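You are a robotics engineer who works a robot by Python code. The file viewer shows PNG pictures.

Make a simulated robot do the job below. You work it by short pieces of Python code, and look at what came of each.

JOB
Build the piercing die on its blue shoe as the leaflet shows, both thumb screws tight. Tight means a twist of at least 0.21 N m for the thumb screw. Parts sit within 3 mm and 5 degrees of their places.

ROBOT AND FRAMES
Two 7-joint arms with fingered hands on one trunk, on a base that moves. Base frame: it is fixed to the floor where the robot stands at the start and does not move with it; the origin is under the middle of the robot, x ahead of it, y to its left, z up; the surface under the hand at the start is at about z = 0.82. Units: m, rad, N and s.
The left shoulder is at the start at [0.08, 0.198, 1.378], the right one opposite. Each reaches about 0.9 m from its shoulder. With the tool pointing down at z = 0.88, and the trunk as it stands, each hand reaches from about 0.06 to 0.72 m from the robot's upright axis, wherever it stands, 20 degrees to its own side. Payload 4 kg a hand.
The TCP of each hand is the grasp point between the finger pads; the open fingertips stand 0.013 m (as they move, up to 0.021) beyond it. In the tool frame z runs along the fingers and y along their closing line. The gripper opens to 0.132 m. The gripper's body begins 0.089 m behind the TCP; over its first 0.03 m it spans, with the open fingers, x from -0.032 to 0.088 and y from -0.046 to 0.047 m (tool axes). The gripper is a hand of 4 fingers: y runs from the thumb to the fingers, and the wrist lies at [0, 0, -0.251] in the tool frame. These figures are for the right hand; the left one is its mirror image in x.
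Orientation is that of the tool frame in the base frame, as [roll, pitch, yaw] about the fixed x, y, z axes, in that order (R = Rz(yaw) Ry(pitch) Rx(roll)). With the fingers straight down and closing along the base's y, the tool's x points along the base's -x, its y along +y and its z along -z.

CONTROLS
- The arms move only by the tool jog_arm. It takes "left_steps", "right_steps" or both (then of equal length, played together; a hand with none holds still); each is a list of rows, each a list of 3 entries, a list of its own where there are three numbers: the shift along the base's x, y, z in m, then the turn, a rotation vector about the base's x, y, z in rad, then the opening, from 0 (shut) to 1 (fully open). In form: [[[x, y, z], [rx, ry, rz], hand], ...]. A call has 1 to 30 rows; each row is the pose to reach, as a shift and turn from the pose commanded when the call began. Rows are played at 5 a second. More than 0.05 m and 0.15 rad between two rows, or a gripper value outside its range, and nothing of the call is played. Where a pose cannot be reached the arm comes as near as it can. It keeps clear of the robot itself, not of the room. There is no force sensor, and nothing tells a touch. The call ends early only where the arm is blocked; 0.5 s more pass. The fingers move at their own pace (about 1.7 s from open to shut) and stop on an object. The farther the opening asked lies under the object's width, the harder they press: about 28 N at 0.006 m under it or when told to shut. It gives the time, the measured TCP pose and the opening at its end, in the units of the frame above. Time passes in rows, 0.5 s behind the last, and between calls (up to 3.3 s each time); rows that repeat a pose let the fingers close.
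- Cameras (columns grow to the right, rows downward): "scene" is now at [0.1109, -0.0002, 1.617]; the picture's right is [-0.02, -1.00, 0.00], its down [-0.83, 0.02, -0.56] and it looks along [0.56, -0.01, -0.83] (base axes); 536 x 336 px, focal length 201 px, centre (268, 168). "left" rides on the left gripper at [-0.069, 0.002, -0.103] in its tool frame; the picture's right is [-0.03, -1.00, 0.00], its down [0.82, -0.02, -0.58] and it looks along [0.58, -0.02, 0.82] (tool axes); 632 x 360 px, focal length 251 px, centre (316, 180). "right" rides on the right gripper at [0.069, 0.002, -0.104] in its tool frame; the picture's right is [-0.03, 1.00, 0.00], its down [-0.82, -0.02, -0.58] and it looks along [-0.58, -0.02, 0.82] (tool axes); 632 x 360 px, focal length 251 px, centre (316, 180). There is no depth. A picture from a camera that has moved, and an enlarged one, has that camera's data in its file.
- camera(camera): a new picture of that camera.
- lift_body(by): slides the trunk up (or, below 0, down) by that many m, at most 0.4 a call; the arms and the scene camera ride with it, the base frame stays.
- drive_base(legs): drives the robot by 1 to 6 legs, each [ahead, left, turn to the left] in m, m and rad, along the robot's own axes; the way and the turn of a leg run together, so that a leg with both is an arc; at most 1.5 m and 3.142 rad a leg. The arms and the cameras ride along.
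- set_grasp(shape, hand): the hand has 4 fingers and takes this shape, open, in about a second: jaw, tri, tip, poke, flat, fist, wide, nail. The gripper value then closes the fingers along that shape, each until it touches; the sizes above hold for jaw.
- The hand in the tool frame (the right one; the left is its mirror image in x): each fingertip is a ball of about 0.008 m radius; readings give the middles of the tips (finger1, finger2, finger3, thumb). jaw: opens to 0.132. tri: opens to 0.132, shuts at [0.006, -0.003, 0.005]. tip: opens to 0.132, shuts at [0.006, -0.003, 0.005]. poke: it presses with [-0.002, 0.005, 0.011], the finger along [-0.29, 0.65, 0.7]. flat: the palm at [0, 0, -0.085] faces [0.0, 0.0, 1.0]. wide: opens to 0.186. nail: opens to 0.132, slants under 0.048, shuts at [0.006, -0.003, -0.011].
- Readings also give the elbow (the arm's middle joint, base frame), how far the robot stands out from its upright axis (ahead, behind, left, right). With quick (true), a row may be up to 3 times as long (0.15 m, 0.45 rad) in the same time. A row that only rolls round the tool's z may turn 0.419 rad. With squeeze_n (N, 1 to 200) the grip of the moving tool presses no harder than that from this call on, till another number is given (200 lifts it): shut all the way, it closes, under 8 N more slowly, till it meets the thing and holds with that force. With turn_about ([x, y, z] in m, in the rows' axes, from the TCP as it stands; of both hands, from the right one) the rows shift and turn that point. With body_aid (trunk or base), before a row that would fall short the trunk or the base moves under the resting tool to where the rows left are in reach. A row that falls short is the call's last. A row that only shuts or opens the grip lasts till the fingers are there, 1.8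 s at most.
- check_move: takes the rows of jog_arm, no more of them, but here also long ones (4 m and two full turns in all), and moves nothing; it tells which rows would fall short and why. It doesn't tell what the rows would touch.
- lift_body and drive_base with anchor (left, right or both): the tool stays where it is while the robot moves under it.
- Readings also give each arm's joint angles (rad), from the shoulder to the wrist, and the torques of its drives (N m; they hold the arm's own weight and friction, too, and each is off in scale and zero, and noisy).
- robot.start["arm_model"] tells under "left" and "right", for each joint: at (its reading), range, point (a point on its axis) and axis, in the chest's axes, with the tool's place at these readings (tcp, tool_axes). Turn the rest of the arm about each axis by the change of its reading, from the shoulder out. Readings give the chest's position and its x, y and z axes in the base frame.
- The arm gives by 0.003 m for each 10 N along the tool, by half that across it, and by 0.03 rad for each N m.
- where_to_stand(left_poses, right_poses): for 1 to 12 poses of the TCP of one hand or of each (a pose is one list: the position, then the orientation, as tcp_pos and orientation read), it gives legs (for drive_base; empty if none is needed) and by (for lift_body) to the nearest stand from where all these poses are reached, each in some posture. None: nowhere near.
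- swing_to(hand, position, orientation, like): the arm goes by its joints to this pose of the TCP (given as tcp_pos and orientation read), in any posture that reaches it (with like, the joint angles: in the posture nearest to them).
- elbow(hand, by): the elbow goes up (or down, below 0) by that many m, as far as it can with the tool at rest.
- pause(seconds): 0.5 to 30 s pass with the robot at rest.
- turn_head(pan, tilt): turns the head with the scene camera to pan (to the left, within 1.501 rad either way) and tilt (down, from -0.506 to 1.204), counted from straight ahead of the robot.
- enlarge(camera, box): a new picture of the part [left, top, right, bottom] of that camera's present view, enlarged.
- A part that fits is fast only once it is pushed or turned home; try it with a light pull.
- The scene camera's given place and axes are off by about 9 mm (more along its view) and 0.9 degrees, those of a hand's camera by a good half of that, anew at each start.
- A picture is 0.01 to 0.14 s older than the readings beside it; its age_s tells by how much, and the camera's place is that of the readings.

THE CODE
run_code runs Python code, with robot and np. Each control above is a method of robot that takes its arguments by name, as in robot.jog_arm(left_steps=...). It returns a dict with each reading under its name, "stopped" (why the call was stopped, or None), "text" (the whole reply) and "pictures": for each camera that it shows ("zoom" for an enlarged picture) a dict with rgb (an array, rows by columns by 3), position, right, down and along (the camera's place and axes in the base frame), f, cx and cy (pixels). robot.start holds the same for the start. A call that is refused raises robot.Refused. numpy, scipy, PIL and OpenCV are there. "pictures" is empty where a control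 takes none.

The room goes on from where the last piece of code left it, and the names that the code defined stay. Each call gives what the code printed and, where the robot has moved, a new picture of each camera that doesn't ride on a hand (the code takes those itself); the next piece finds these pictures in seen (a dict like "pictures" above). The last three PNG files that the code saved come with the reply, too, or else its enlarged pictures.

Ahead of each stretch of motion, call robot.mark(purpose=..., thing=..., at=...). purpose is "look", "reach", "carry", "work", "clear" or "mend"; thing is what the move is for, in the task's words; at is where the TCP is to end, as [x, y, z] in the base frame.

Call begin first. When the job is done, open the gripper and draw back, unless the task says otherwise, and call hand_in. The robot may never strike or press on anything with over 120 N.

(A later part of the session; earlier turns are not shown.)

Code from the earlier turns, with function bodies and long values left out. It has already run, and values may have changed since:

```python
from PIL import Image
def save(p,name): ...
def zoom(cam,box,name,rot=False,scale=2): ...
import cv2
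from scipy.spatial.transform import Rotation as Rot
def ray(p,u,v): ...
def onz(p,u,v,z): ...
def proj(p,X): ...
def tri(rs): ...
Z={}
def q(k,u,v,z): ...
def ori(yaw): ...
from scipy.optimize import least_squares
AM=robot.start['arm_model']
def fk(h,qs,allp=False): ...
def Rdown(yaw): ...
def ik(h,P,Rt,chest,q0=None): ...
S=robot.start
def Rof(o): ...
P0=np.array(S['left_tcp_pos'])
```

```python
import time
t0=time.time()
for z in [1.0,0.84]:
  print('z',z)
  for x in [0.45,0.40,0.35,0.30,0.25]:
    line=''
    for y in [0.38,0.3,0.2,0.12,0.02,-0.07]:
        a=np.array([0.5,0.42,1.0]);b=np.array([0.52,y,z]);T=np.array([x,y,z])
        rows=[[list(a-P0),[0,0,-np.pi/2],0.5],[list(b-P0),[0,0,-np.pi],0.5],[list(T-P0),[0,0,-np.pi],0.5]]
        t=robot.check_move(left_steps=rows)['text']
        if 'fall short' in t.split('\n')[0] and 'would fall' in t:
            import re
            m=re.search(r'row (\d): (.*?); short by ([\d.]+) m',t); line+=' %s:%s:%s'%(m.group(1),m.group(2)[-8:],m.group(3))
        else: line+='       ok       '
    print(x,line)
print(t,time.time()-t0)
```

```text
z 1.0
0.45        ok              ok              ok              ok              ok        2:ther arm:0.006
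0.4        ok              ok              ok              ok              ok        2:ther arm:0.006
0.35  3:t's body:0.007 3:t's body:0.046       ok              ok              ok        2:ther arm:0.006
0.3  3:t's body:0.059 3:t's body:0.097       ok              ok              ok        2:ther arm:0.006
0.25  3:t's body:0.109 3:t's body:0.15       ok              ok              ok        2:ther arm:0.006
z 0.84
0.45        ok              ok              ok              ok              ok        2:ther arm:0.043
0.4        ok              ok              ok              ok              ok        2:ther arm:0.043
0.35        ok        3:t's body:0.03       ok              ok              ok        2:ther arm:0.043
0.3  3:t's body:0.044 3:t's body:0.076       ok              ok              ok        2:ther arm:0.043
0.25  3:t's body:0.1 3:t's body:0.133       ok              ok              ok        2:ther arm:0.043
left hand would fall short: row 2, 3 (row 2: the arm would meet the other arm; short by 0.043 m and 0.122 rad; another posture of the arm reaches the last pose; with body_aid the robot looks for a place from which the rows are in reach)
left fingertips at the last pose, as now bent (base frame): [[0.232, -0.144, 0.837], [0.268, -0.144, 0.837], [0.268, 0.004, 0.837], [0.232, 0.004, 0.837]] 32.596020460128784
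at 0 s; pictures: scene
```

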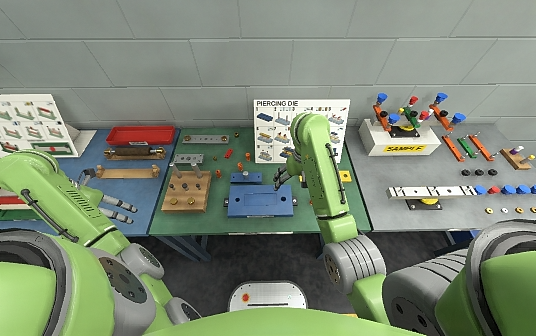

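```python
import pickle
SH={}
LAST=dict(robot.start)
def shot(cam,name,k=3,box=None):
    """sharp mosaic of the present view of one camera (no motion)"""
    W,H=(536,336) if cam=='scene' else (632,360)
    f0=200.7 if cam=='scene' else 251.4
    if box is None: box=[0,0,W,H]
    tw,th=W/k,H/k
    nx=int(np.ceil((box[2]-box[0])/tw-1e-6)); ny=int(np.ceil((box[3]-box[1])/th-1e-6))
    x0=min(box[0],W-nx*tw); y0=min(box[1],H-ny*th)
    img=np.zeros((ny*H,nx*W,3),np.uint8); meta=[]
    for j in range(ny):
        for i in range(nx):
            r=robot.enlarge(camera=cam,box=[x0+i*tw,y0+j*th,x0+(i+1)*tw,y0+(j+1)*th]); p=r['pictures']['zoom']
            img[j*H:(j+1)*H,i*W:(i+1)*W]=p['rgb']; meta.append((p['f'],p['cx']+i*W,p['cy']+j*H,*p['position']))
    meta=np.array(meta)
    P=dict(p); P['rgb']=img; P['f'],P['cx'],P['cy']=meta[:,:3].mean(0); P['cam']=cam; P['spread']=np.ptp(meta,axis=0)
    if cam!='scene':
        P['tcp']=np.array(LAST[cam+'_tcp_pos']);P['ori']=np.array(LAST[cam+'_orientation']);P['tips']=np.array(LAST[cam+'_fingertips'])
    SH[name]=P; return P
t0=time.time()
P=shot('right','R0',4); print(P['f'],P['cx'],P['cy'],P['spread'],time.time()-t0); save(P,'a.png')
P=shot('scene','S0',4,[134,84,402,252]); print(P['f'],P['cx'],P['cy'],P['spread'],time.time()-t0); save(P,'b.png')
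P=shot('left','L0',2); print(P['f'],P['cx'],P['cy'],P['spread'],time.time()-t0)
```

```text
1005.7000000000003 1264.0 720.0 [0. 0. 0. 0. 0. 0.] 12.502212524414062
802.8 536.0 336.0 [0. 0. 0. 0. 0. 0.] 19.16123652458191
502.9 632.0 360.0 [0. 0. 0. 0. 0. 0.] 23.11530590057373
at 0 s; pictures: b.png
```

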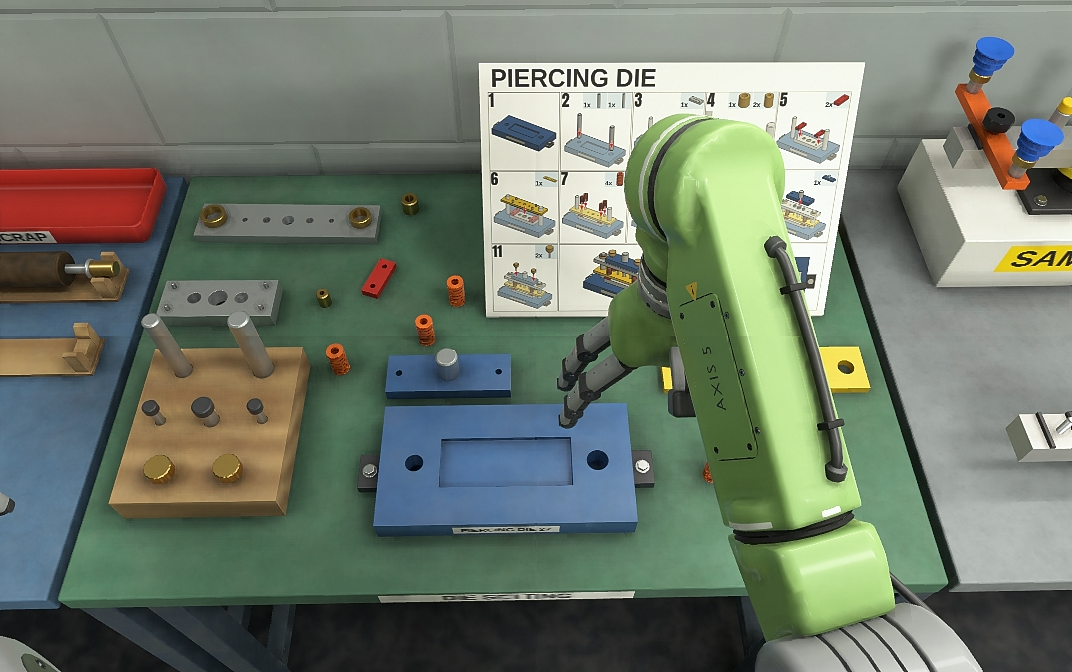

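```python
CMD={'left':dict(p=np.array(S['left_tcp_pos']),R=Rdown(np.pi),yaw=np.pi,g=1.0),'right':dict(p=np.array(S['right_tcp_pos']),R=Rdown(np.pi),yaw=np.pi,g=1.0)}
LOG=[]
def upd(r):
    for k,v in r.items():
        if k not in('pictures',): LAST[k]=v
    LOG.append({k:v for k,v in r.items() if k not in('pictures','text')})
def rep(h):
    p=np.array(LAST[h+'_tcp_pos']);R=Rof(LAST[h+'_orientation'])
    e=Rot.from_matrix(R@CMD[h]['R'].T).as_rotvec()
    print(h,'t',LAST['time'],'tcp',p,'meas-cmd mm',np.round((p-CMD[h]['p'])*1e3,1),'rot mrad',np.round(e*1e3,0),'open',LAST[h+'_opening'],'stop',LAST.get('stopped'))
    print('   q',LAST[h+'_joint angles'],'tau',LAST[h+'_joint torques'],'chest',LAST['chest position'])
def plan(h,wps,v=0.04,w=0.13,blend=0.03,n=None):
    """wps: list of (pos,yaw or None,opening or None); returns absolute samples [x,y,z,yaw,g]"""
    c=CMD[h]; K=[np.r_[c['p'],c['yaw'],c['g']]]
    for p,y,g in wps:
        k=K[-1].copy()
        if p is not None: k[:3]=p
        if y is not None: k[3]=y
        if g is not None: k[4]=g
        K.append(k)
    K=np.array(K); pts=[K[0]]
    for i in range(1,len(K)-1):
        la=np.linalg.norm(K[i,:3]-K[i-1,:3]);lb=np.linalg.norm(K[i+1,:3]-K[i,:3])
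        a=K[i]+(K[i-1]-K[i])*min(0.45,blend/max(la,1e-6)); b=K[i]+(K[i+1]-K[i])*min(0.45,blend/max(lb,1e-6))
        for t in np.linspace(0,1,12): pts.append((1-t)**2*a+2*t*(1-t)*K[i]+t*t*b)
    pts.append(K[-1]); pts=np.array(pts); d=np.diff(pts,axis=0)
    cost=np.maximum.reduce([np.linalg.norm(d[:,:3],axis=1)/v,np.abs(d[:,3])/w,np.abs(d[:,4])/0.15])+1e-9
    s=np.r_[0,np.cumsum(cost)]; L=s[-1]
    N=max(2,int(np.ceil(L+1.5))) if n is None else n
    wt=np.ones(N); 
    if N>=4: wt[0]=0.45;wt[1]=0.85;wt[-1]=0.35;wt[-2]=0.8
    u=np.cumsum(wt)/wt.sum()*L
    return np.stack([np.interp(u,s,pts[:,j]) for j in range(5)],1)
TILT={'left':np.eye(3),'right':np.eye(3)}
def rows_of(h,A):
    c=CMD[h]
    return [[[float(x) for x in a[:3]-c['p']],[0.0,0.0,float(a[3]-c['yaw'])],float(np.clip(a[4],0,1))] for a in A]
def play(left=None,right=None,**kw):
    A={h:a for h,a in(('left',left),('right',right)) if a is not None}
    N=max(len(a) for a in A.values())
    for h in A: A[h]=np.vstack([A[h]]+[A[h][-1:]]*(N-len(A[h])))
    for i in range(0,N,30):
        r=robot.jog_arm(**{h+'_steps':rows_of(h,A[h][i:i+30]) for h in A},**kw); upd(r)
        for h in A:
            a=A[h][i:i+30][-1]; c=CMD[h]
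            c['R']=Rot.from_rotvec([0,0,a[3]-c['yaw']]).as_matrix()@c['R']; c['p']=a[:3].copy(); c['yaw']=a[3]; c['g']=a[4]
        if r['stopped'] or 'short' in r['text'] or 'blocked' in r['text']:
            print('!!!',r['text']); break
    for h in A: rep(h)
    return r
def go(h,wps,v=0.04,w=0.13,blend=0.03,n=None,**kw): return play(**{h:plan(h,wps,v,w,blend,n)},**kw)
def chk(h,wps,**k):
    A=plan(h,wps,**k); 
    if len(A)>30: A=A[np.linspace(0,len(A)-1,30).round().astype(int)]
    t=robot.check_move(**{h+'_steps':rows_of(h,A)})['text']; print(len(A),t.split('\n')[0]); return t
robot.mark(purpose='reach',thing='thick guide pillar',at=[0.586,0.291,0.935])
r=robot.set_grasp(shape='tri',hand='left'); upd(r); print(r['text'])
chk('left',[([0.45,0.46,1.03],np.pi*0.6,None),([0.56,0.32,1.03],0,0.5)])
chk('right',[([0.51,-0.28,1.03],1.5*np.pi,None)])
r=robot.camera(camera='left'); save(r['pictures']['left'],'a.png')
```

```text
time: 0.9
left_tcp_pos: [0.339, 0.4979, 1.0306]
left_orientation: [-3.14, -0.001, -3.141]
left_opening: 0.1316
left_shape: tri
left_fingertips: [[-0.0177, 0.0746, 0.0046], [0.0179, 0.0741, 0.0049], [0.0179, -0.0735, 0.0046], [-0.018, -0.0746, 0.0051]]
left_joint angles: [0.86, -0.333, 1.414, 0.979, 1.848, 2.859, 2.559]
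left_joint torques: [0.33, 8.8, 11.4, 5.52, 0.05, 0.0, 0.05]
left_elbow: [0.1528, 0.2803, 1.1737]
right_tcp_pos: [0.4472, -0.1057, 1.0308]
right_orientation: [-3.141, -0.003, 3.14]
right_opening: 0.1323
right_shape: jaw
right_fingertips: [[0.0178, 0.074, 0.0049], [-0.0171, 0.0736, 0.0045], [-0.0182, -0.0741, 0.0048], [0.0188, -0.0748, 0.0046]]
right_joint angles: [-0.244, -0.447, 1.484, 1.025, 1.845, 2.861, 0.52]
right_joint torques: [-1.2, 7.95, 12.91, 6.92, -0.03, 0.14, -0.29]
right_elbow: [0.1668, -0.1734, 1.1716]
trunk travel left (down, up): [-0.788, 0.052]
robot x, y, heading: [-0.0008, 0.0012, 0.0]
stands out: [0.507, 0.275, 0.582, 0.279]
chest position: [0.0029, 0.0016, 1.3787]
chest axes: [[1.0, 0.0, -0.0015], [0.0, 1.0, -0.0009], [0.0015, 0.0009, 1.0]]
head pan, tilt: [-0.021, 0.974]
26 every row is in reach
14 every row is in reach
at 1 s; pictures: scene, a.png
```

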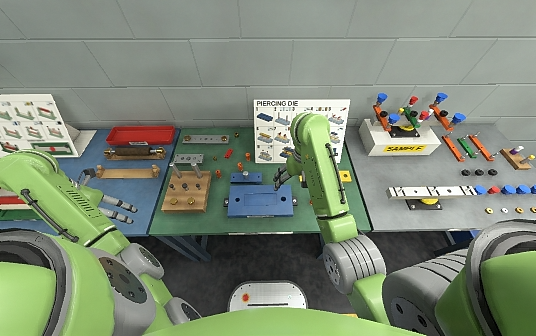

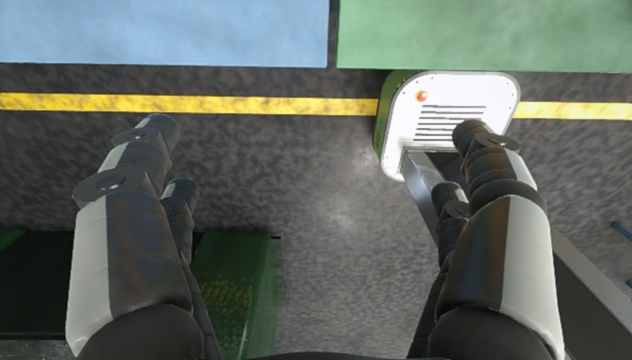

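```python
robot.mark(purpose='reach',thing='thick guide pillar',at=[0.586,0.291,0.935])
r=play(left=plan('left',[([0.49,0.385,1.03],np.pi*0.38,0.6)]),right=plan('right',[([0.51,-0.28,1.03],1.5*np.pi,None)],n=17))
print(LAST['left_fingertips'])
P=shot('left','L1',3); Image.fromarray(P['rgb']).resize((1264,720)).save('a.png')
P=shot('right','R1',4); Image.fromarray(P['rgb']).resize((1264,720)).save('b.png')
P=shot('scene','S1',4,[134,84,402,252]); save(P,'c.png')
```

```text
left t 5.5 tcp [0.4895 0.3844 1.0313] meas-cmd mm [-0.5 -0.6  1.3] rot mrad [0. 4. 3.] open 0.0781 stop None
   q [0.428, -0.138, 1.487, 0.572, 2.169, 2.482, 1.367] tau [0.19, 11.8, 11.79, 5.65, 0.02, 0.05, 0.0] chest [0.0035, -0.0004, 1.3806]
right t 5.5 tcp [ 0.5086 -0.2796  1.032 ] meas-cmd mm [-1.4  0.4  2. ] rot mrad [-4.  2. -2.] open 0.1323 stop None
   q [0.19, -0.211, 1.518, 0.632, 2.14, 2.519, -1.189] tau [-0.66, 11.72, 13.04, 7.38, -0.09, 0.16, -0.34] chest [0.0035, -0.0004, 1.3806]
[[-0.0173, 0.0469, 0.0049], [0.0178, 0.0461, 0.0048], [0.018, -0.0461, 0.0048], [-0.0179, -0.0477, 0.0051]]
at 5 s; pictures: scene, a.png, b.png, c.png
```

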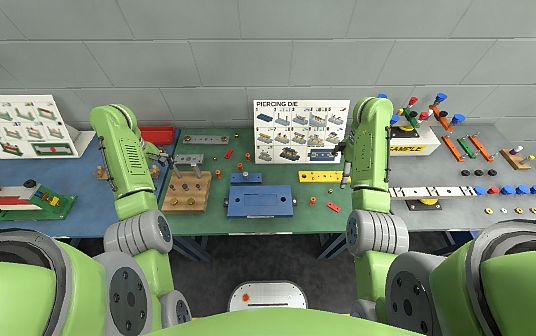

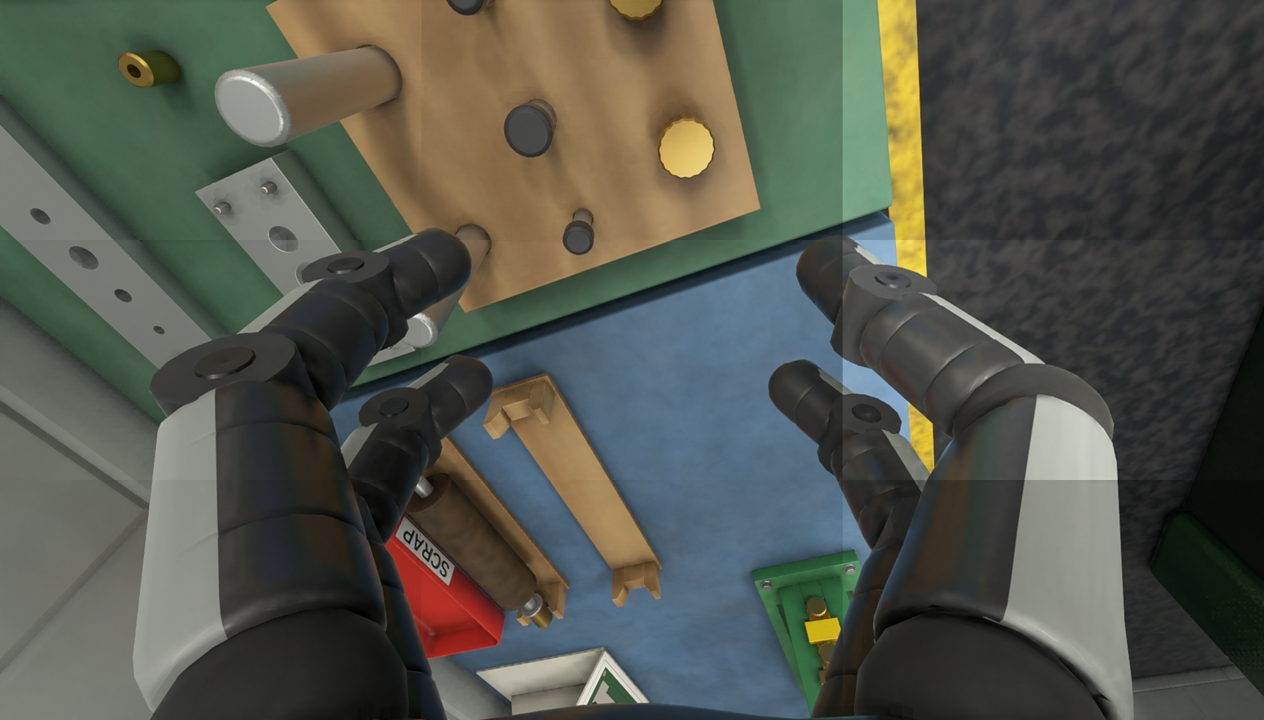

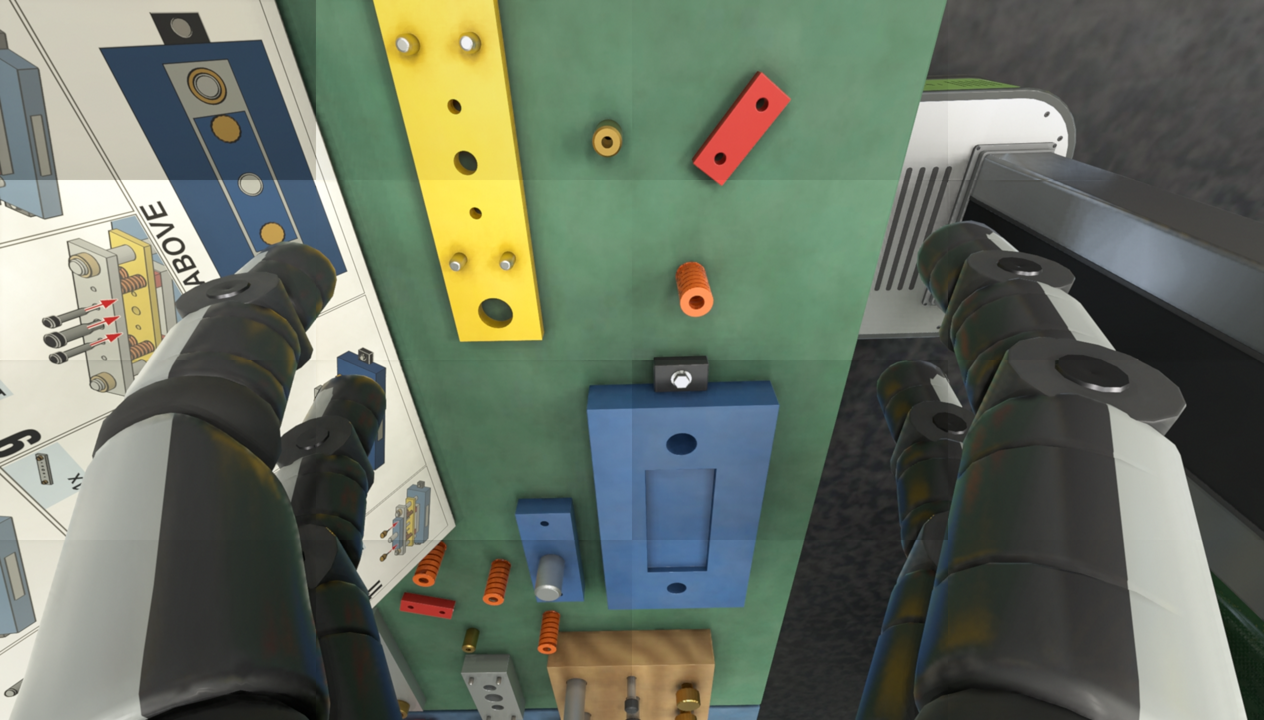

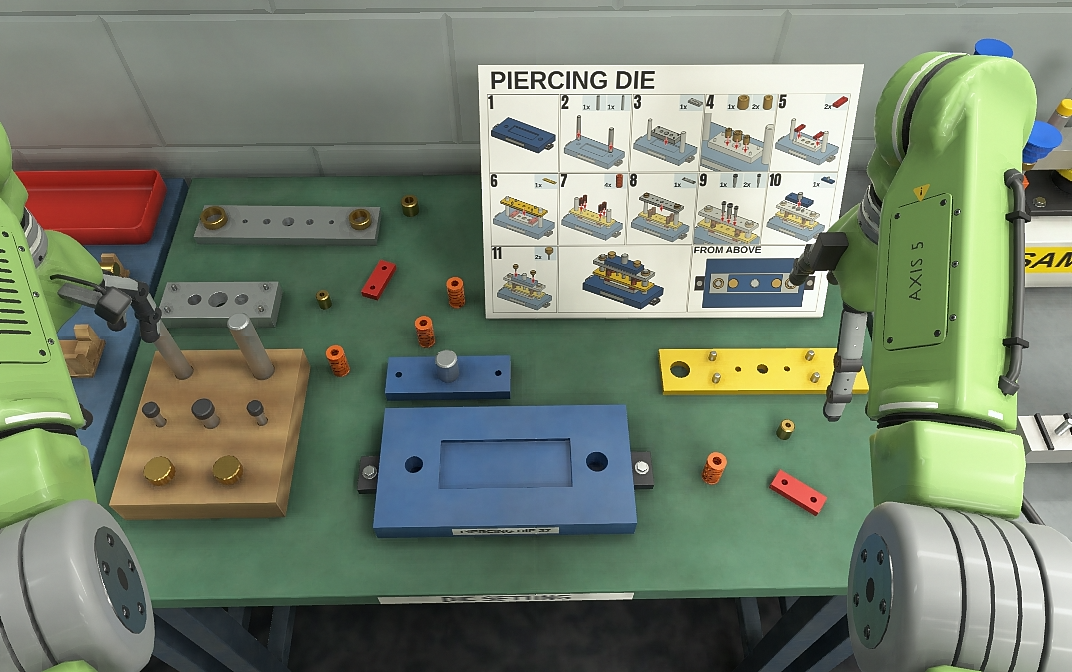

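```python
P=shot('scene','leaf',6,[252,96,352,166]); 
im=Image.fromarray(P['rgb']); print(im.size)
im.crop((0,0,600,420)).resize((1500,1050),Image.LANCZOS).save('a.png')
zoom('scene',[288,104,332,127],'b.png')
zoom('scene',[285,143,345,165],'c.png')
```

```text
(1072, 672)
at 5 s; pictures: a.png, b.png, c.png
```

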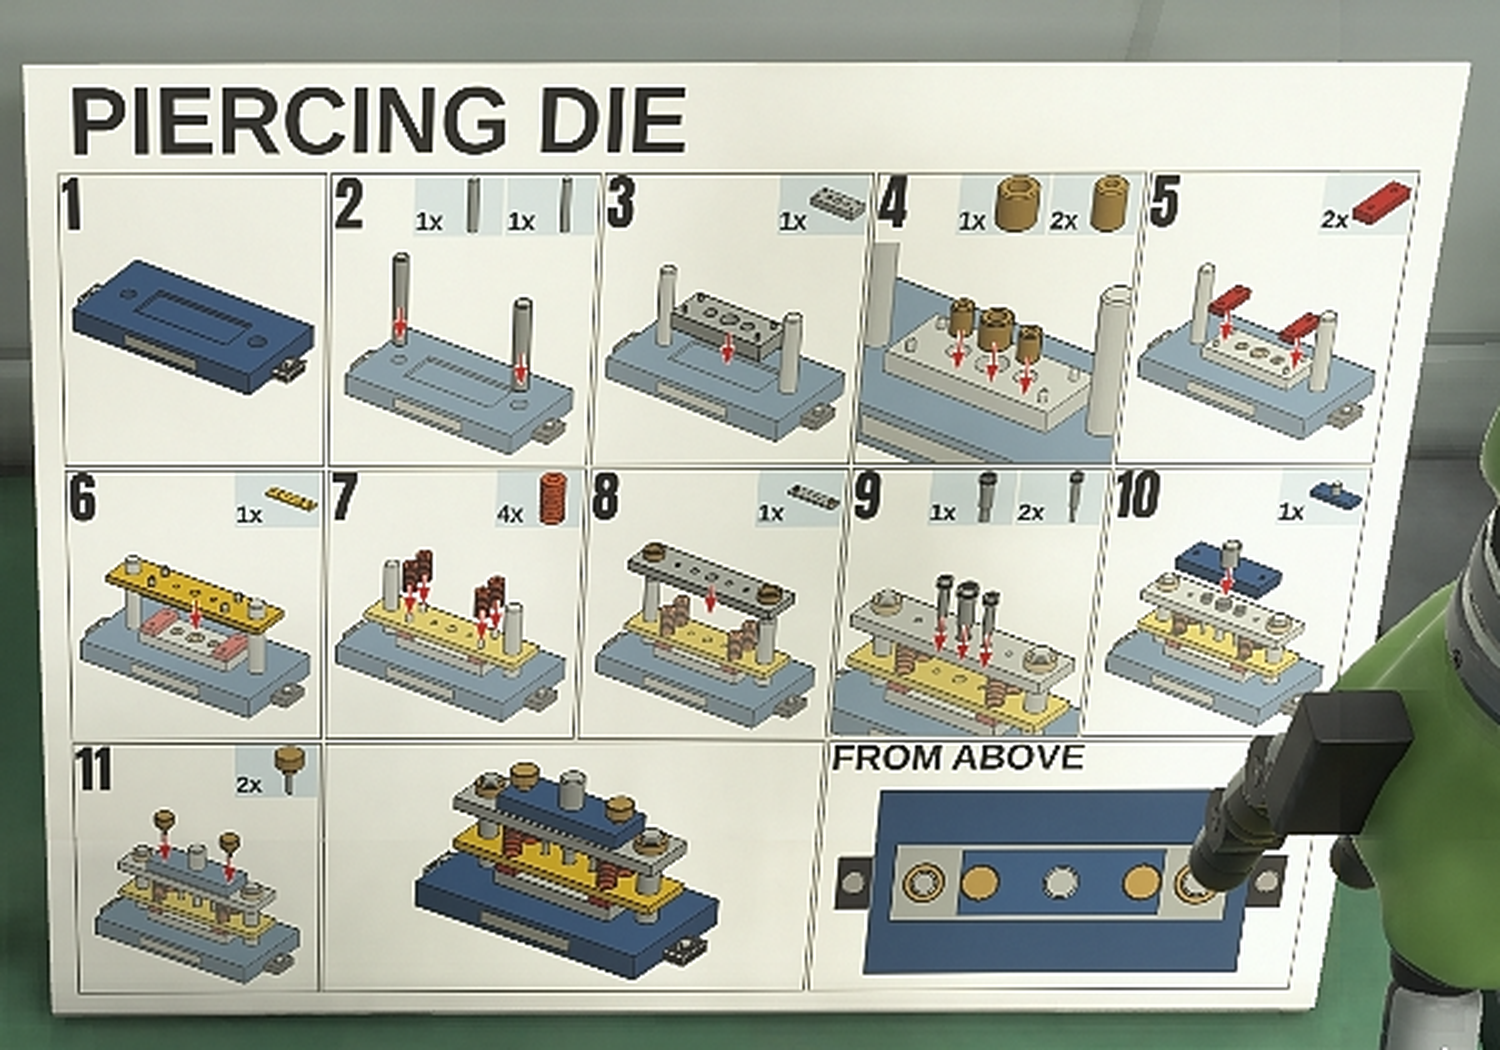

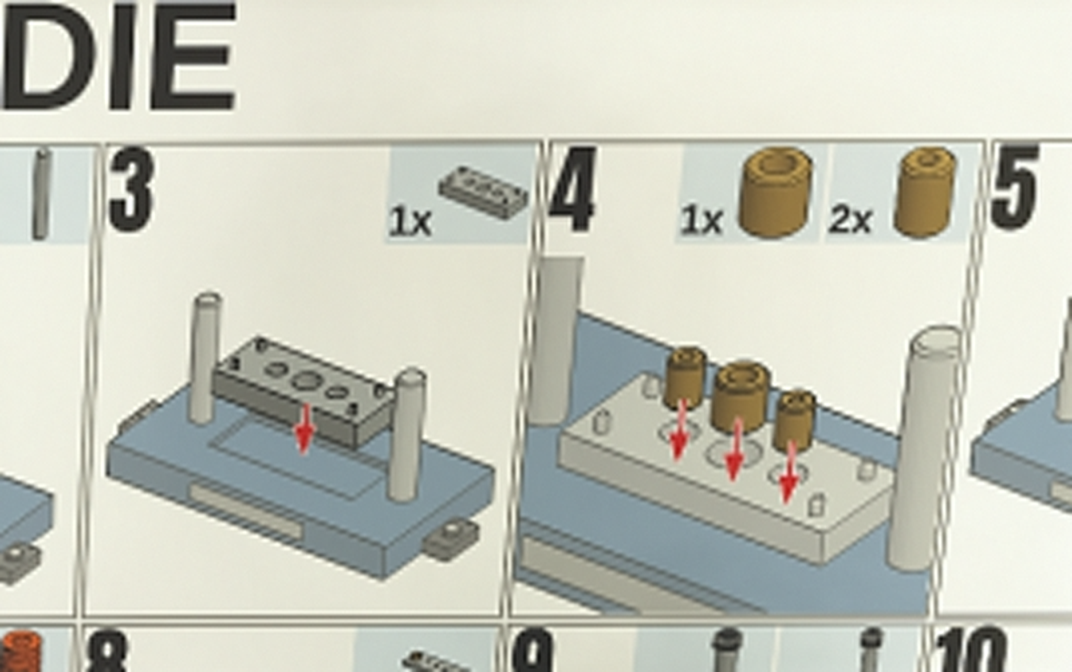

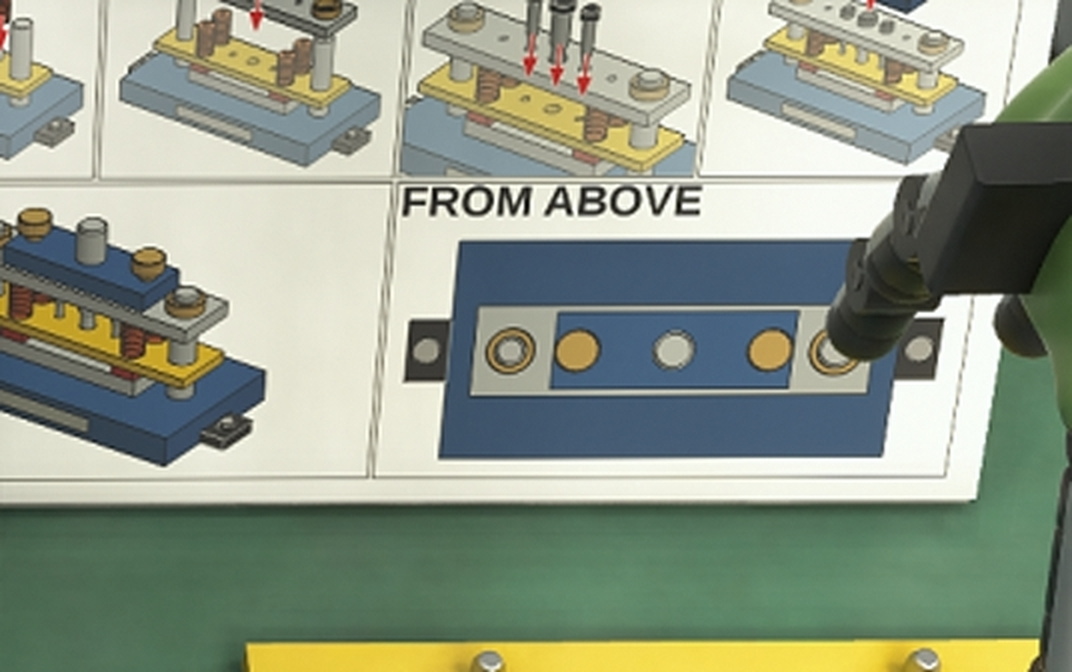

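```python
r=go('left',[([0.585,0.293,1.02],0,0.27)])
print(LAST['left_fingertips'])
P=shot('left','L2',3); Image.fromarray(P['rgb']).resize((1264,720)).save('a.png')
P=shot('scene','S2',4,[134,84,402,252]); save(P,'c.png')
```

```text
left t 7.9 tcp [0.5851 0.2929 1.0201] meas-cmd mm [ 0.1 -0.1  0.1] rot mrad [-3.  1.  2.] open 0.0348 stop None
   q [0.19, 0.213, 1.267, 0.325, 2.327, 2.267, 0.562] tau [0.35, 14.16, 12.09, 6.14, 0.11, -0.09, 0.01] chest [0.0037, 0.0003, 1.3811]
[[-0.0179, 0.0263, 0.0054], [0.0181, 0.0266, 0.0061], [0.0182, -0.0267, 0.0057], [-0.0186, -0.0255, 0.005]]
at 8 s; pictures: scene, a.png, c.png
```

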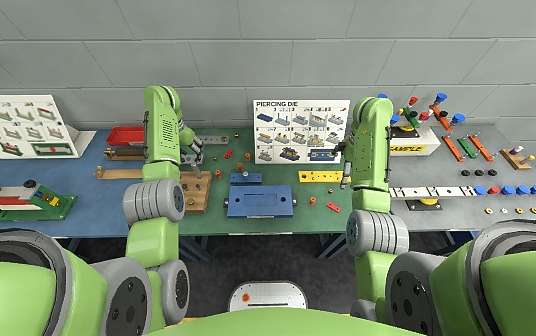

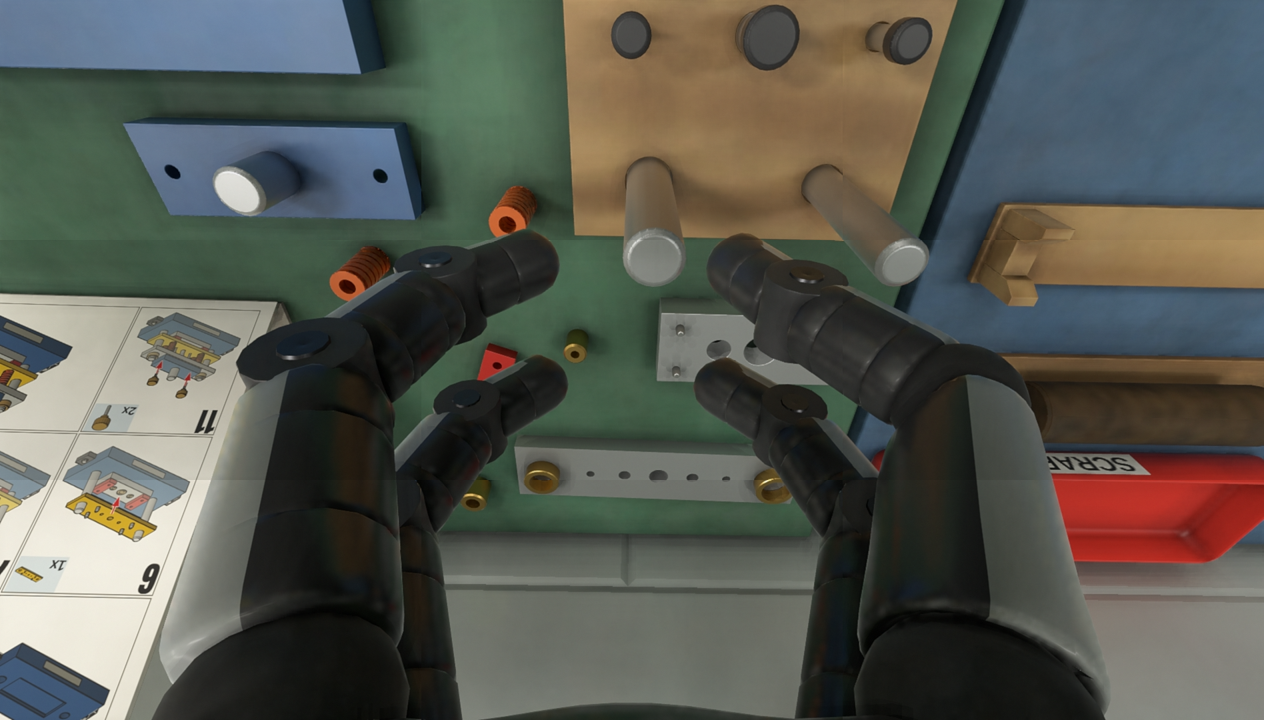

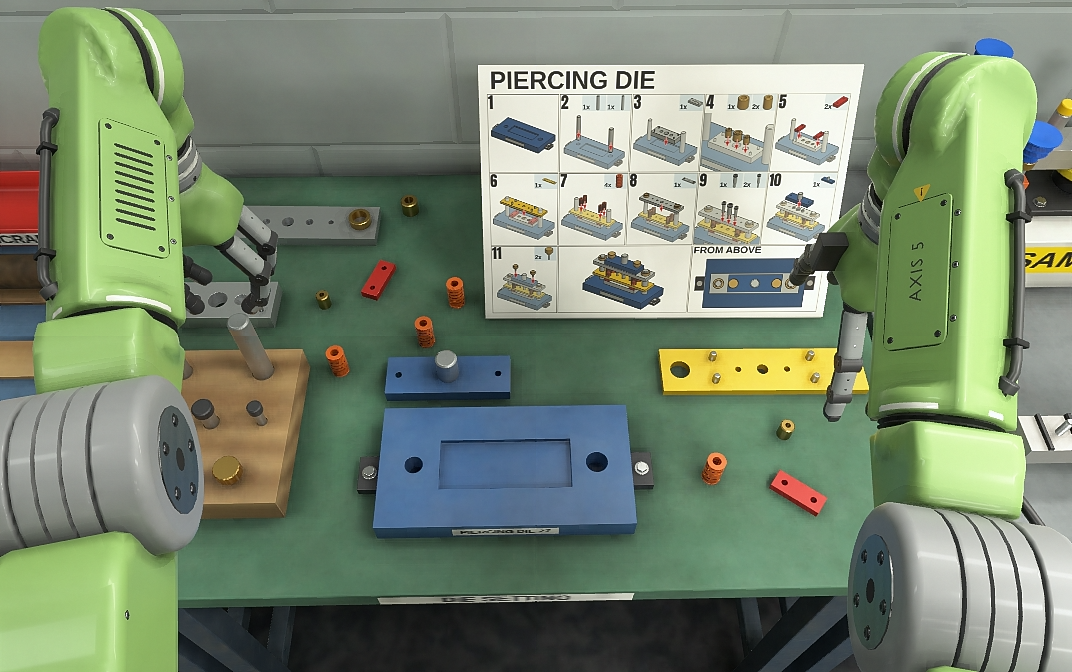

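```python
for k in ['stand','parts','shoe']: SH['Z'+k]=dict(Z[k],cam='scene',grp='S0')
for k in ['r_shoe','r_parts']: SH['Z'+k]=dict(Z[k],cam='right',grp='R0')
OBS=[]
def add(sh,sc,**pts):
    for n,(u,v) in pts.items(): OBS.append((sh,n,u*sc,v*sc,sc))
add('R1',2,s_br=(587,408),s_fr=(778,404),s_bl=(608,609),s_fl=(744,606),hr=(681.5,443.5),hl=(676.5,588),p2=(645,469),p3=(716.5,468),p1=(648,572),p4=(708,571),rr1=(762,104),rr2=(720,158),br=(607,142),s4=(696,302),yc=(465.5,162.5),yb=(495.5,313),ys1=(475.5,213),ys2=(454,106),tr=(544.5,523.5),s2=(494,599),s1=(424,581),s3=(547,649),bl=(469,648),rl1=(409,605),rl2=(440,608))
add('L2',1.5,s_bl=(360,73),tr=(172,171.5),tl=(380,176),shank=(238,190),s3=(508,224),s2=(346,286),st_br=(573,236),PB=(654,258),PS=(902,262),pu_r=(631,35),pu_b=(771,37),pu_l=(910,40),bl=(575,354),bb=(475,502),hc=(658,475),h4=(590,473.5),h3=(624,475),h2=(692,477),h1=(726,478.5),dr=(718.5,349),rl2=(496,365))
add('L1',1.5,PB=(250,106),bl=(134,69),pu_b=(528,129),pu_l=(578,237),sc_l=(686,147),st_fl=(760,208),st_bl=(464,312),hc=(83,257),h3=(39,215),h2=(123,295),h1=(159,330),dr=(283,239))
add('Zshoe',.5,s_fr=(951,577),s_fl=(130,592),s_br=(918,209),s_bl=(166,220),hl=(256,394),hr=(827,385),p1=(341,320),p2=(744,313),p3=(750,463),p4=(333,470),tl=(209,115),tr=(519,110),shank=(357,63))
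add('Zstand',.5,st_fl=(191,612),st_br=(752,159),st_bl=(324,166),PS=(313,82),PB=(566,79),pu_l=(311,331),pu_b=(463,329),pu_r=(614,327),sc_l=(333,506),sc_r=(532,503),s3=(846,170))
add('Zparts',.5,rl1=(723,281),rl2=(687,342),s1=(943,329),s2=(846,452),s3=(569,542),bb=(801,70),bl=(530,364),dr=(278,378),hc=(424,137),h1=(290,135),h2=(357,136),h3=(491,138),h4=(559,139))
add('Zr_shoe',.5,s_fr=(119,126),s_fl=(1234,88),s_br=(137,617),hl=(955,380),hr=(258,401),p2=(347,492),p3=(365,295),p4=(895,278),tr=(539,712))
add('Zr_parts',.5,rr1=(337,129),rr2=(462,204),s4=(716,274),br=(477,426),yb=(871,609),yc=(602,614),ys1=(682,613),hr=(1189,269),s_br=(1063,493))
add('S1',1,yb=(680,369.5),yc=(762.5,369),ys1=(738,369),ys2=(787,368.5),br=(787.5,424.5),s4=(716,461),rr1=(813,497),rr2=(784.5,482),hr=(596.5,461.5),hl=(413.5,464.5),tl=(398,374.5),tr=(498,373),s1=(455,284),bb=(409,201))
CAL={c:np.zeros(6) for c in('scene','left','right')}
DSH={}
def cam(P,cal=None,d=None):
    """corrected camera of a picture"""
    c=CAL[P['cam']] if cal is None else cal
    if d is None: d=DSH.get(P.get('grp',P.get('name')),np.zeros(6))
    M=np.array([P['right'],P['down'],P['along']]).T; U,_,Vt=np.linalg.svd(M); M=U@Vt
    M2=M@Rot.from_rotvec(c[3:]+d[3:]).as_matrix()
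    return dict(position=np.array(P['position'])+M@(c[:3]+d[:3]),right=M2[:,0],down=M2[:,1],along=M2[:,2],f=P['f'],cx=P['cx'],cy=P['cy'])
for k in SH: SH[k]['name']=k
names=sorted({o[1] for o in OBS}); names=[n for n in names if len({SH[o[0]].get('grp',o[0]) for o in OBS if o[1]==n})>1]
OB=[o for o in OBS if o[1] in names]
X0=np.array([tri([ray(SH[o[0]],o[2],o[3]) for o in OB if o[1]==n])[0] for n in names])
grps=sorted({SH[o[0]].get('grp',o[0]) for o in OB}); cams=['scene','left','right']
def unpack(x): return dict(zip(cams,x[:18].reshape(3,6))),dict(zip(grps,x[18:18+6*len(grps)].reshape(-1,6))),dict(zip(names,x[18+6*len(grps):].reshape(-1,3)))
def res(x):
    C,Dd,X=unpack(x); cs={s:cam(SH[s],C[SH[s]['cam']],Dd[SH[s].get('grp',s)]) for s in {o[0] for o in OB}}
    r=[(proj(cs[o[0]],X[o[1]])-o[2:4])/(o[4]*1.0) for o in OB]
    r+=[C['scene']/([.006]*3+[.01]*3),C['left']/([.0035]*3+[.006]*3),C['right']/([.0035]*3+[.006]*3)]+[Dd[g]/([.0004]*3+[.0015]*3) for g in grps]
    zs=np.array([X[n][2] for n in ['s_br','s_fr','s_bl','s_fl','hr','hl','p1','p2','p3','p4']]); r.append((zs-zs.mean())/.0002)
    for g in (['s1','s2','s3','s4'],['bl','br','bb'],['rl1','rl2','rr1','rr2'],['h1','h2','h3','h4','hc'],['yc','yb','ys1','ys2'],['tl','tr']):
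        zs=np.array([X[n][2] for n in g]); r.append((zs-zs.mean())/.0003)
    return np.concatenate(r)
s=least_squares(res,np.r_[np.zeros(18+6*len(grps)),X0.ravel()],loss='soft_l1',x_scale=1e-3)
C,Dd,X=unpack(s.x); CAL.update(C); DSH.update(Dd); PT=X
print(C); print(Dd)
for n in names: print(n,X[n])
r=res(s.x)[:2*len(OB)].reshape(-1,2); print('rms',r.std()); print([(o[0],o[1],np.round(e,1)) for o,e in zip(OB,r) if np.abs(e).max()>2])
cov=np.linalg.inv(s.jac.T@s.jac); print(np.sqrt(np.diag(cov))[:18].reshape(3,6))
```

```text
{'scene': array([-0.0029,  0.0019, -0.0185,  0.0077, -0.    , -0.0035]), 'left': array([ 0.0004,  0.0005, -0.0018, -0.0028, -0.0041,  0.0052]), 'right': array([ 0.0005, -0.0005,  0.0079,  0.0041,  0.0015,  0.0055])}
{'L1': array([ 0.0001, -0.0001,  0.0001, -0.0001,  0.0001, -0.0002]), 'L2': array([-0.0001,  0.0001, -0.0001, -0.    , -0.0003,  0.0005]), 'R0': array([ 0.0001,  0.0001, -0.    ,  0.    ,  0.0005,  0.0007]), 'R1': array([-0.0001, -0.0001,  0.0001,  0.0002, -0.0004, -0.0004]), 'S0': array([-0.    , -0.    ,  0.    , -0.0001, -0.    , -0.0002]), 'S1': array([ 0.    ,  0.    , -0.0001,  0.0002,  0.    ,  0.0001])}
PB [0.5891 0.3002 0.957 ]
PS [0.5875 0.3884 0.9591]
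bb [0.8721 0.1592 0.8407]
bl [0.7121 0.2552 0.8408]
br [ 0.5207 -0.288   0.8408]
dr [0.7054 0.3536 0.8422]
h1 [0.8441 0.3777 0.8331]
h2 [0.843  0.3487 0.8331]
h3 [0.8413 0.2907 0.8332]
h4 [0.8403 0.2616 0.8332]
hc [0.842  0.3196 0.8332]
hl [0.4751 0.1242 0.8493]
hr [ 0.4754 -0.0717  0.8493]
p1 [0.5033 0.0965 0.8493]
p2 [ 0.5038 -0.0442  0.8493]
p3 [ 0.4473 -0.0441  0.8493]
p4 [0.447  0.0963 0.8493]
pu_b [0.5243 0.3448 0.892 ]
pu_l [0.524  0.399  0.8928]
pu_r [0.5249 0.2903 0.891 ]
rl1 [0.7641 0.1849 0.8286]
rl2 [0.7321 0.1964 0.8286]
rr1 [ 0.4371 -0.3021  0.8287]
rr2 [ 0.4576 -0.2753  0.8287]
s1 [0.714  0.0896 0.8576]
s2 [0.6549 0.1241 0.8576]
s3 [0.615  0.2242 0.8576]
s4 [ 0.4703 -0.1982  0.8575]
s_bl [0.5446 0.161  0.8493]
s_br [ 0.545  -0.1085  0.8493]
s_fl [0.4056 0.1605 0.8493]
s_fr [ 0.4061 -0.1084  0.8493]
sc_l [0.4597 0.3796 0.8813]
shank [0.5965 0.0934 0.8702]
st_bl [0.6183 0.4304 0.8602]
st_br [0.6185 0.2607 0.8612]
st_fl [0.4299 0.43   0.86  ]
tl [0.5961 0.1515 0.8373]
tr [0.5965 0.0358 0.8373]
yb [ 0.6029 -0.1794  0.8295]
yc [ 0.6022 -0.277   0.8295]
ys1 [ 0.6026 -0.248   0.8295]
ys2 [ 0.6022 -0.3061  0.8295]
rms 0.5533978570913126
[('R1', 'rl2', array([2.1, 3.2])), ('L2', 'bb', array([-2.5,  0.4])), ('S1', 'rr1', array([-0. ,  2.5]))]
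[[0.0027 0.0027 0.0032 0.0028 0.0031 0.0023]
 [0.0008 0.002  0.0027 0.003  0.0029 0.0026]
 [0.001  0.002  0.0028 0.002  0.0024 0.0025]]
at 8 s; pictures: none, as the robot has not moved
```

```python
def toolT(P): return P['tcp'],Rof(P['ori'])
def sphere_sil(c,X,r,n=60):
    o=c['position'];d=X-o;L=np.linalg.norm(d);d/=L
    a=np.cross(d,[0.3,0.5,0.8]);a/=np.linalg.norm(a);b=np.cross(d,a);t=np.linspace(0,2*np.pi,n)
    rr=r*np.sqrt(1-(r/L)**2); return X-d*r*r/L+rr*(np.outer(np.cos(t),a)+np.outer(np.sin(t),b))
def circ(c,r,n=72,R=None):
    t=np.linspace(0,2*np.pi,n); v=r*np.c_[np.cos(t),np.sin(t),0*t]
    return np.asarray(c)+(v if R is None else v@R.T)
def draw(P,curves,name,box=None,scale=None,c=None,cols=None,gamma=1.0):
    c=cam(P) if c is None else c
    img=np.asarray(P['rgb']).astype(np.uint8)
    if gamma!=1: img=(255*(img/255.)**gamma).astype(np.uint8)
    if box is None: box=[0,0,img.shape[1],img.shape[0]]
    box=[int(max(0,box[0])),int(max(0,box[1])),int(min(img.shape[1],box[2])),int(min(img.shape[0],box[3]))]
    if scale is None: scale=min(1264/(box[2]-box[0]),900/(box[3]-box[1]))
    im=cv2.resize(img[box[1]:box[3],box[0]:box[2]],None,fx=scale,fy=scale,interpolation=cv2.INTER_CUBIC).copy()
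    for i,cu in enumerate(curves):
        cu=np.atleast_2d(cu); uv=proj(c,cu) if cu.shape[1]==3 else cu
        uv=((uv-box[:2])*scale-0.5)
        col=(255,0,255) if cols is None else cols[i]
        for u in uv: 
            if np.all(np.abs(u)<1e4): cv2.circle(im,(int(u[0]*16),int(u[1]*16)),16,col,-1,cv2.LINE_AA,4)
    if name: Image.fromarray(im).save(name)
    return im,box,scale
for sh,fn,box in [('L2','a.png',[600,280,1300,720]),('L1','b.png',[500,280,1400,720]),('R1','c.png',[400,380,2100,950])]:
    P=SH[sh]; t,R=toolT(P); c=cam(P)
    draw(P,[sphere_sil(c,t+R@x,0.008) for x in P['tips']],fn,box,gamma=0.6)
```

```text
at 8 s; pictures: a.png, b.png, c.png
```

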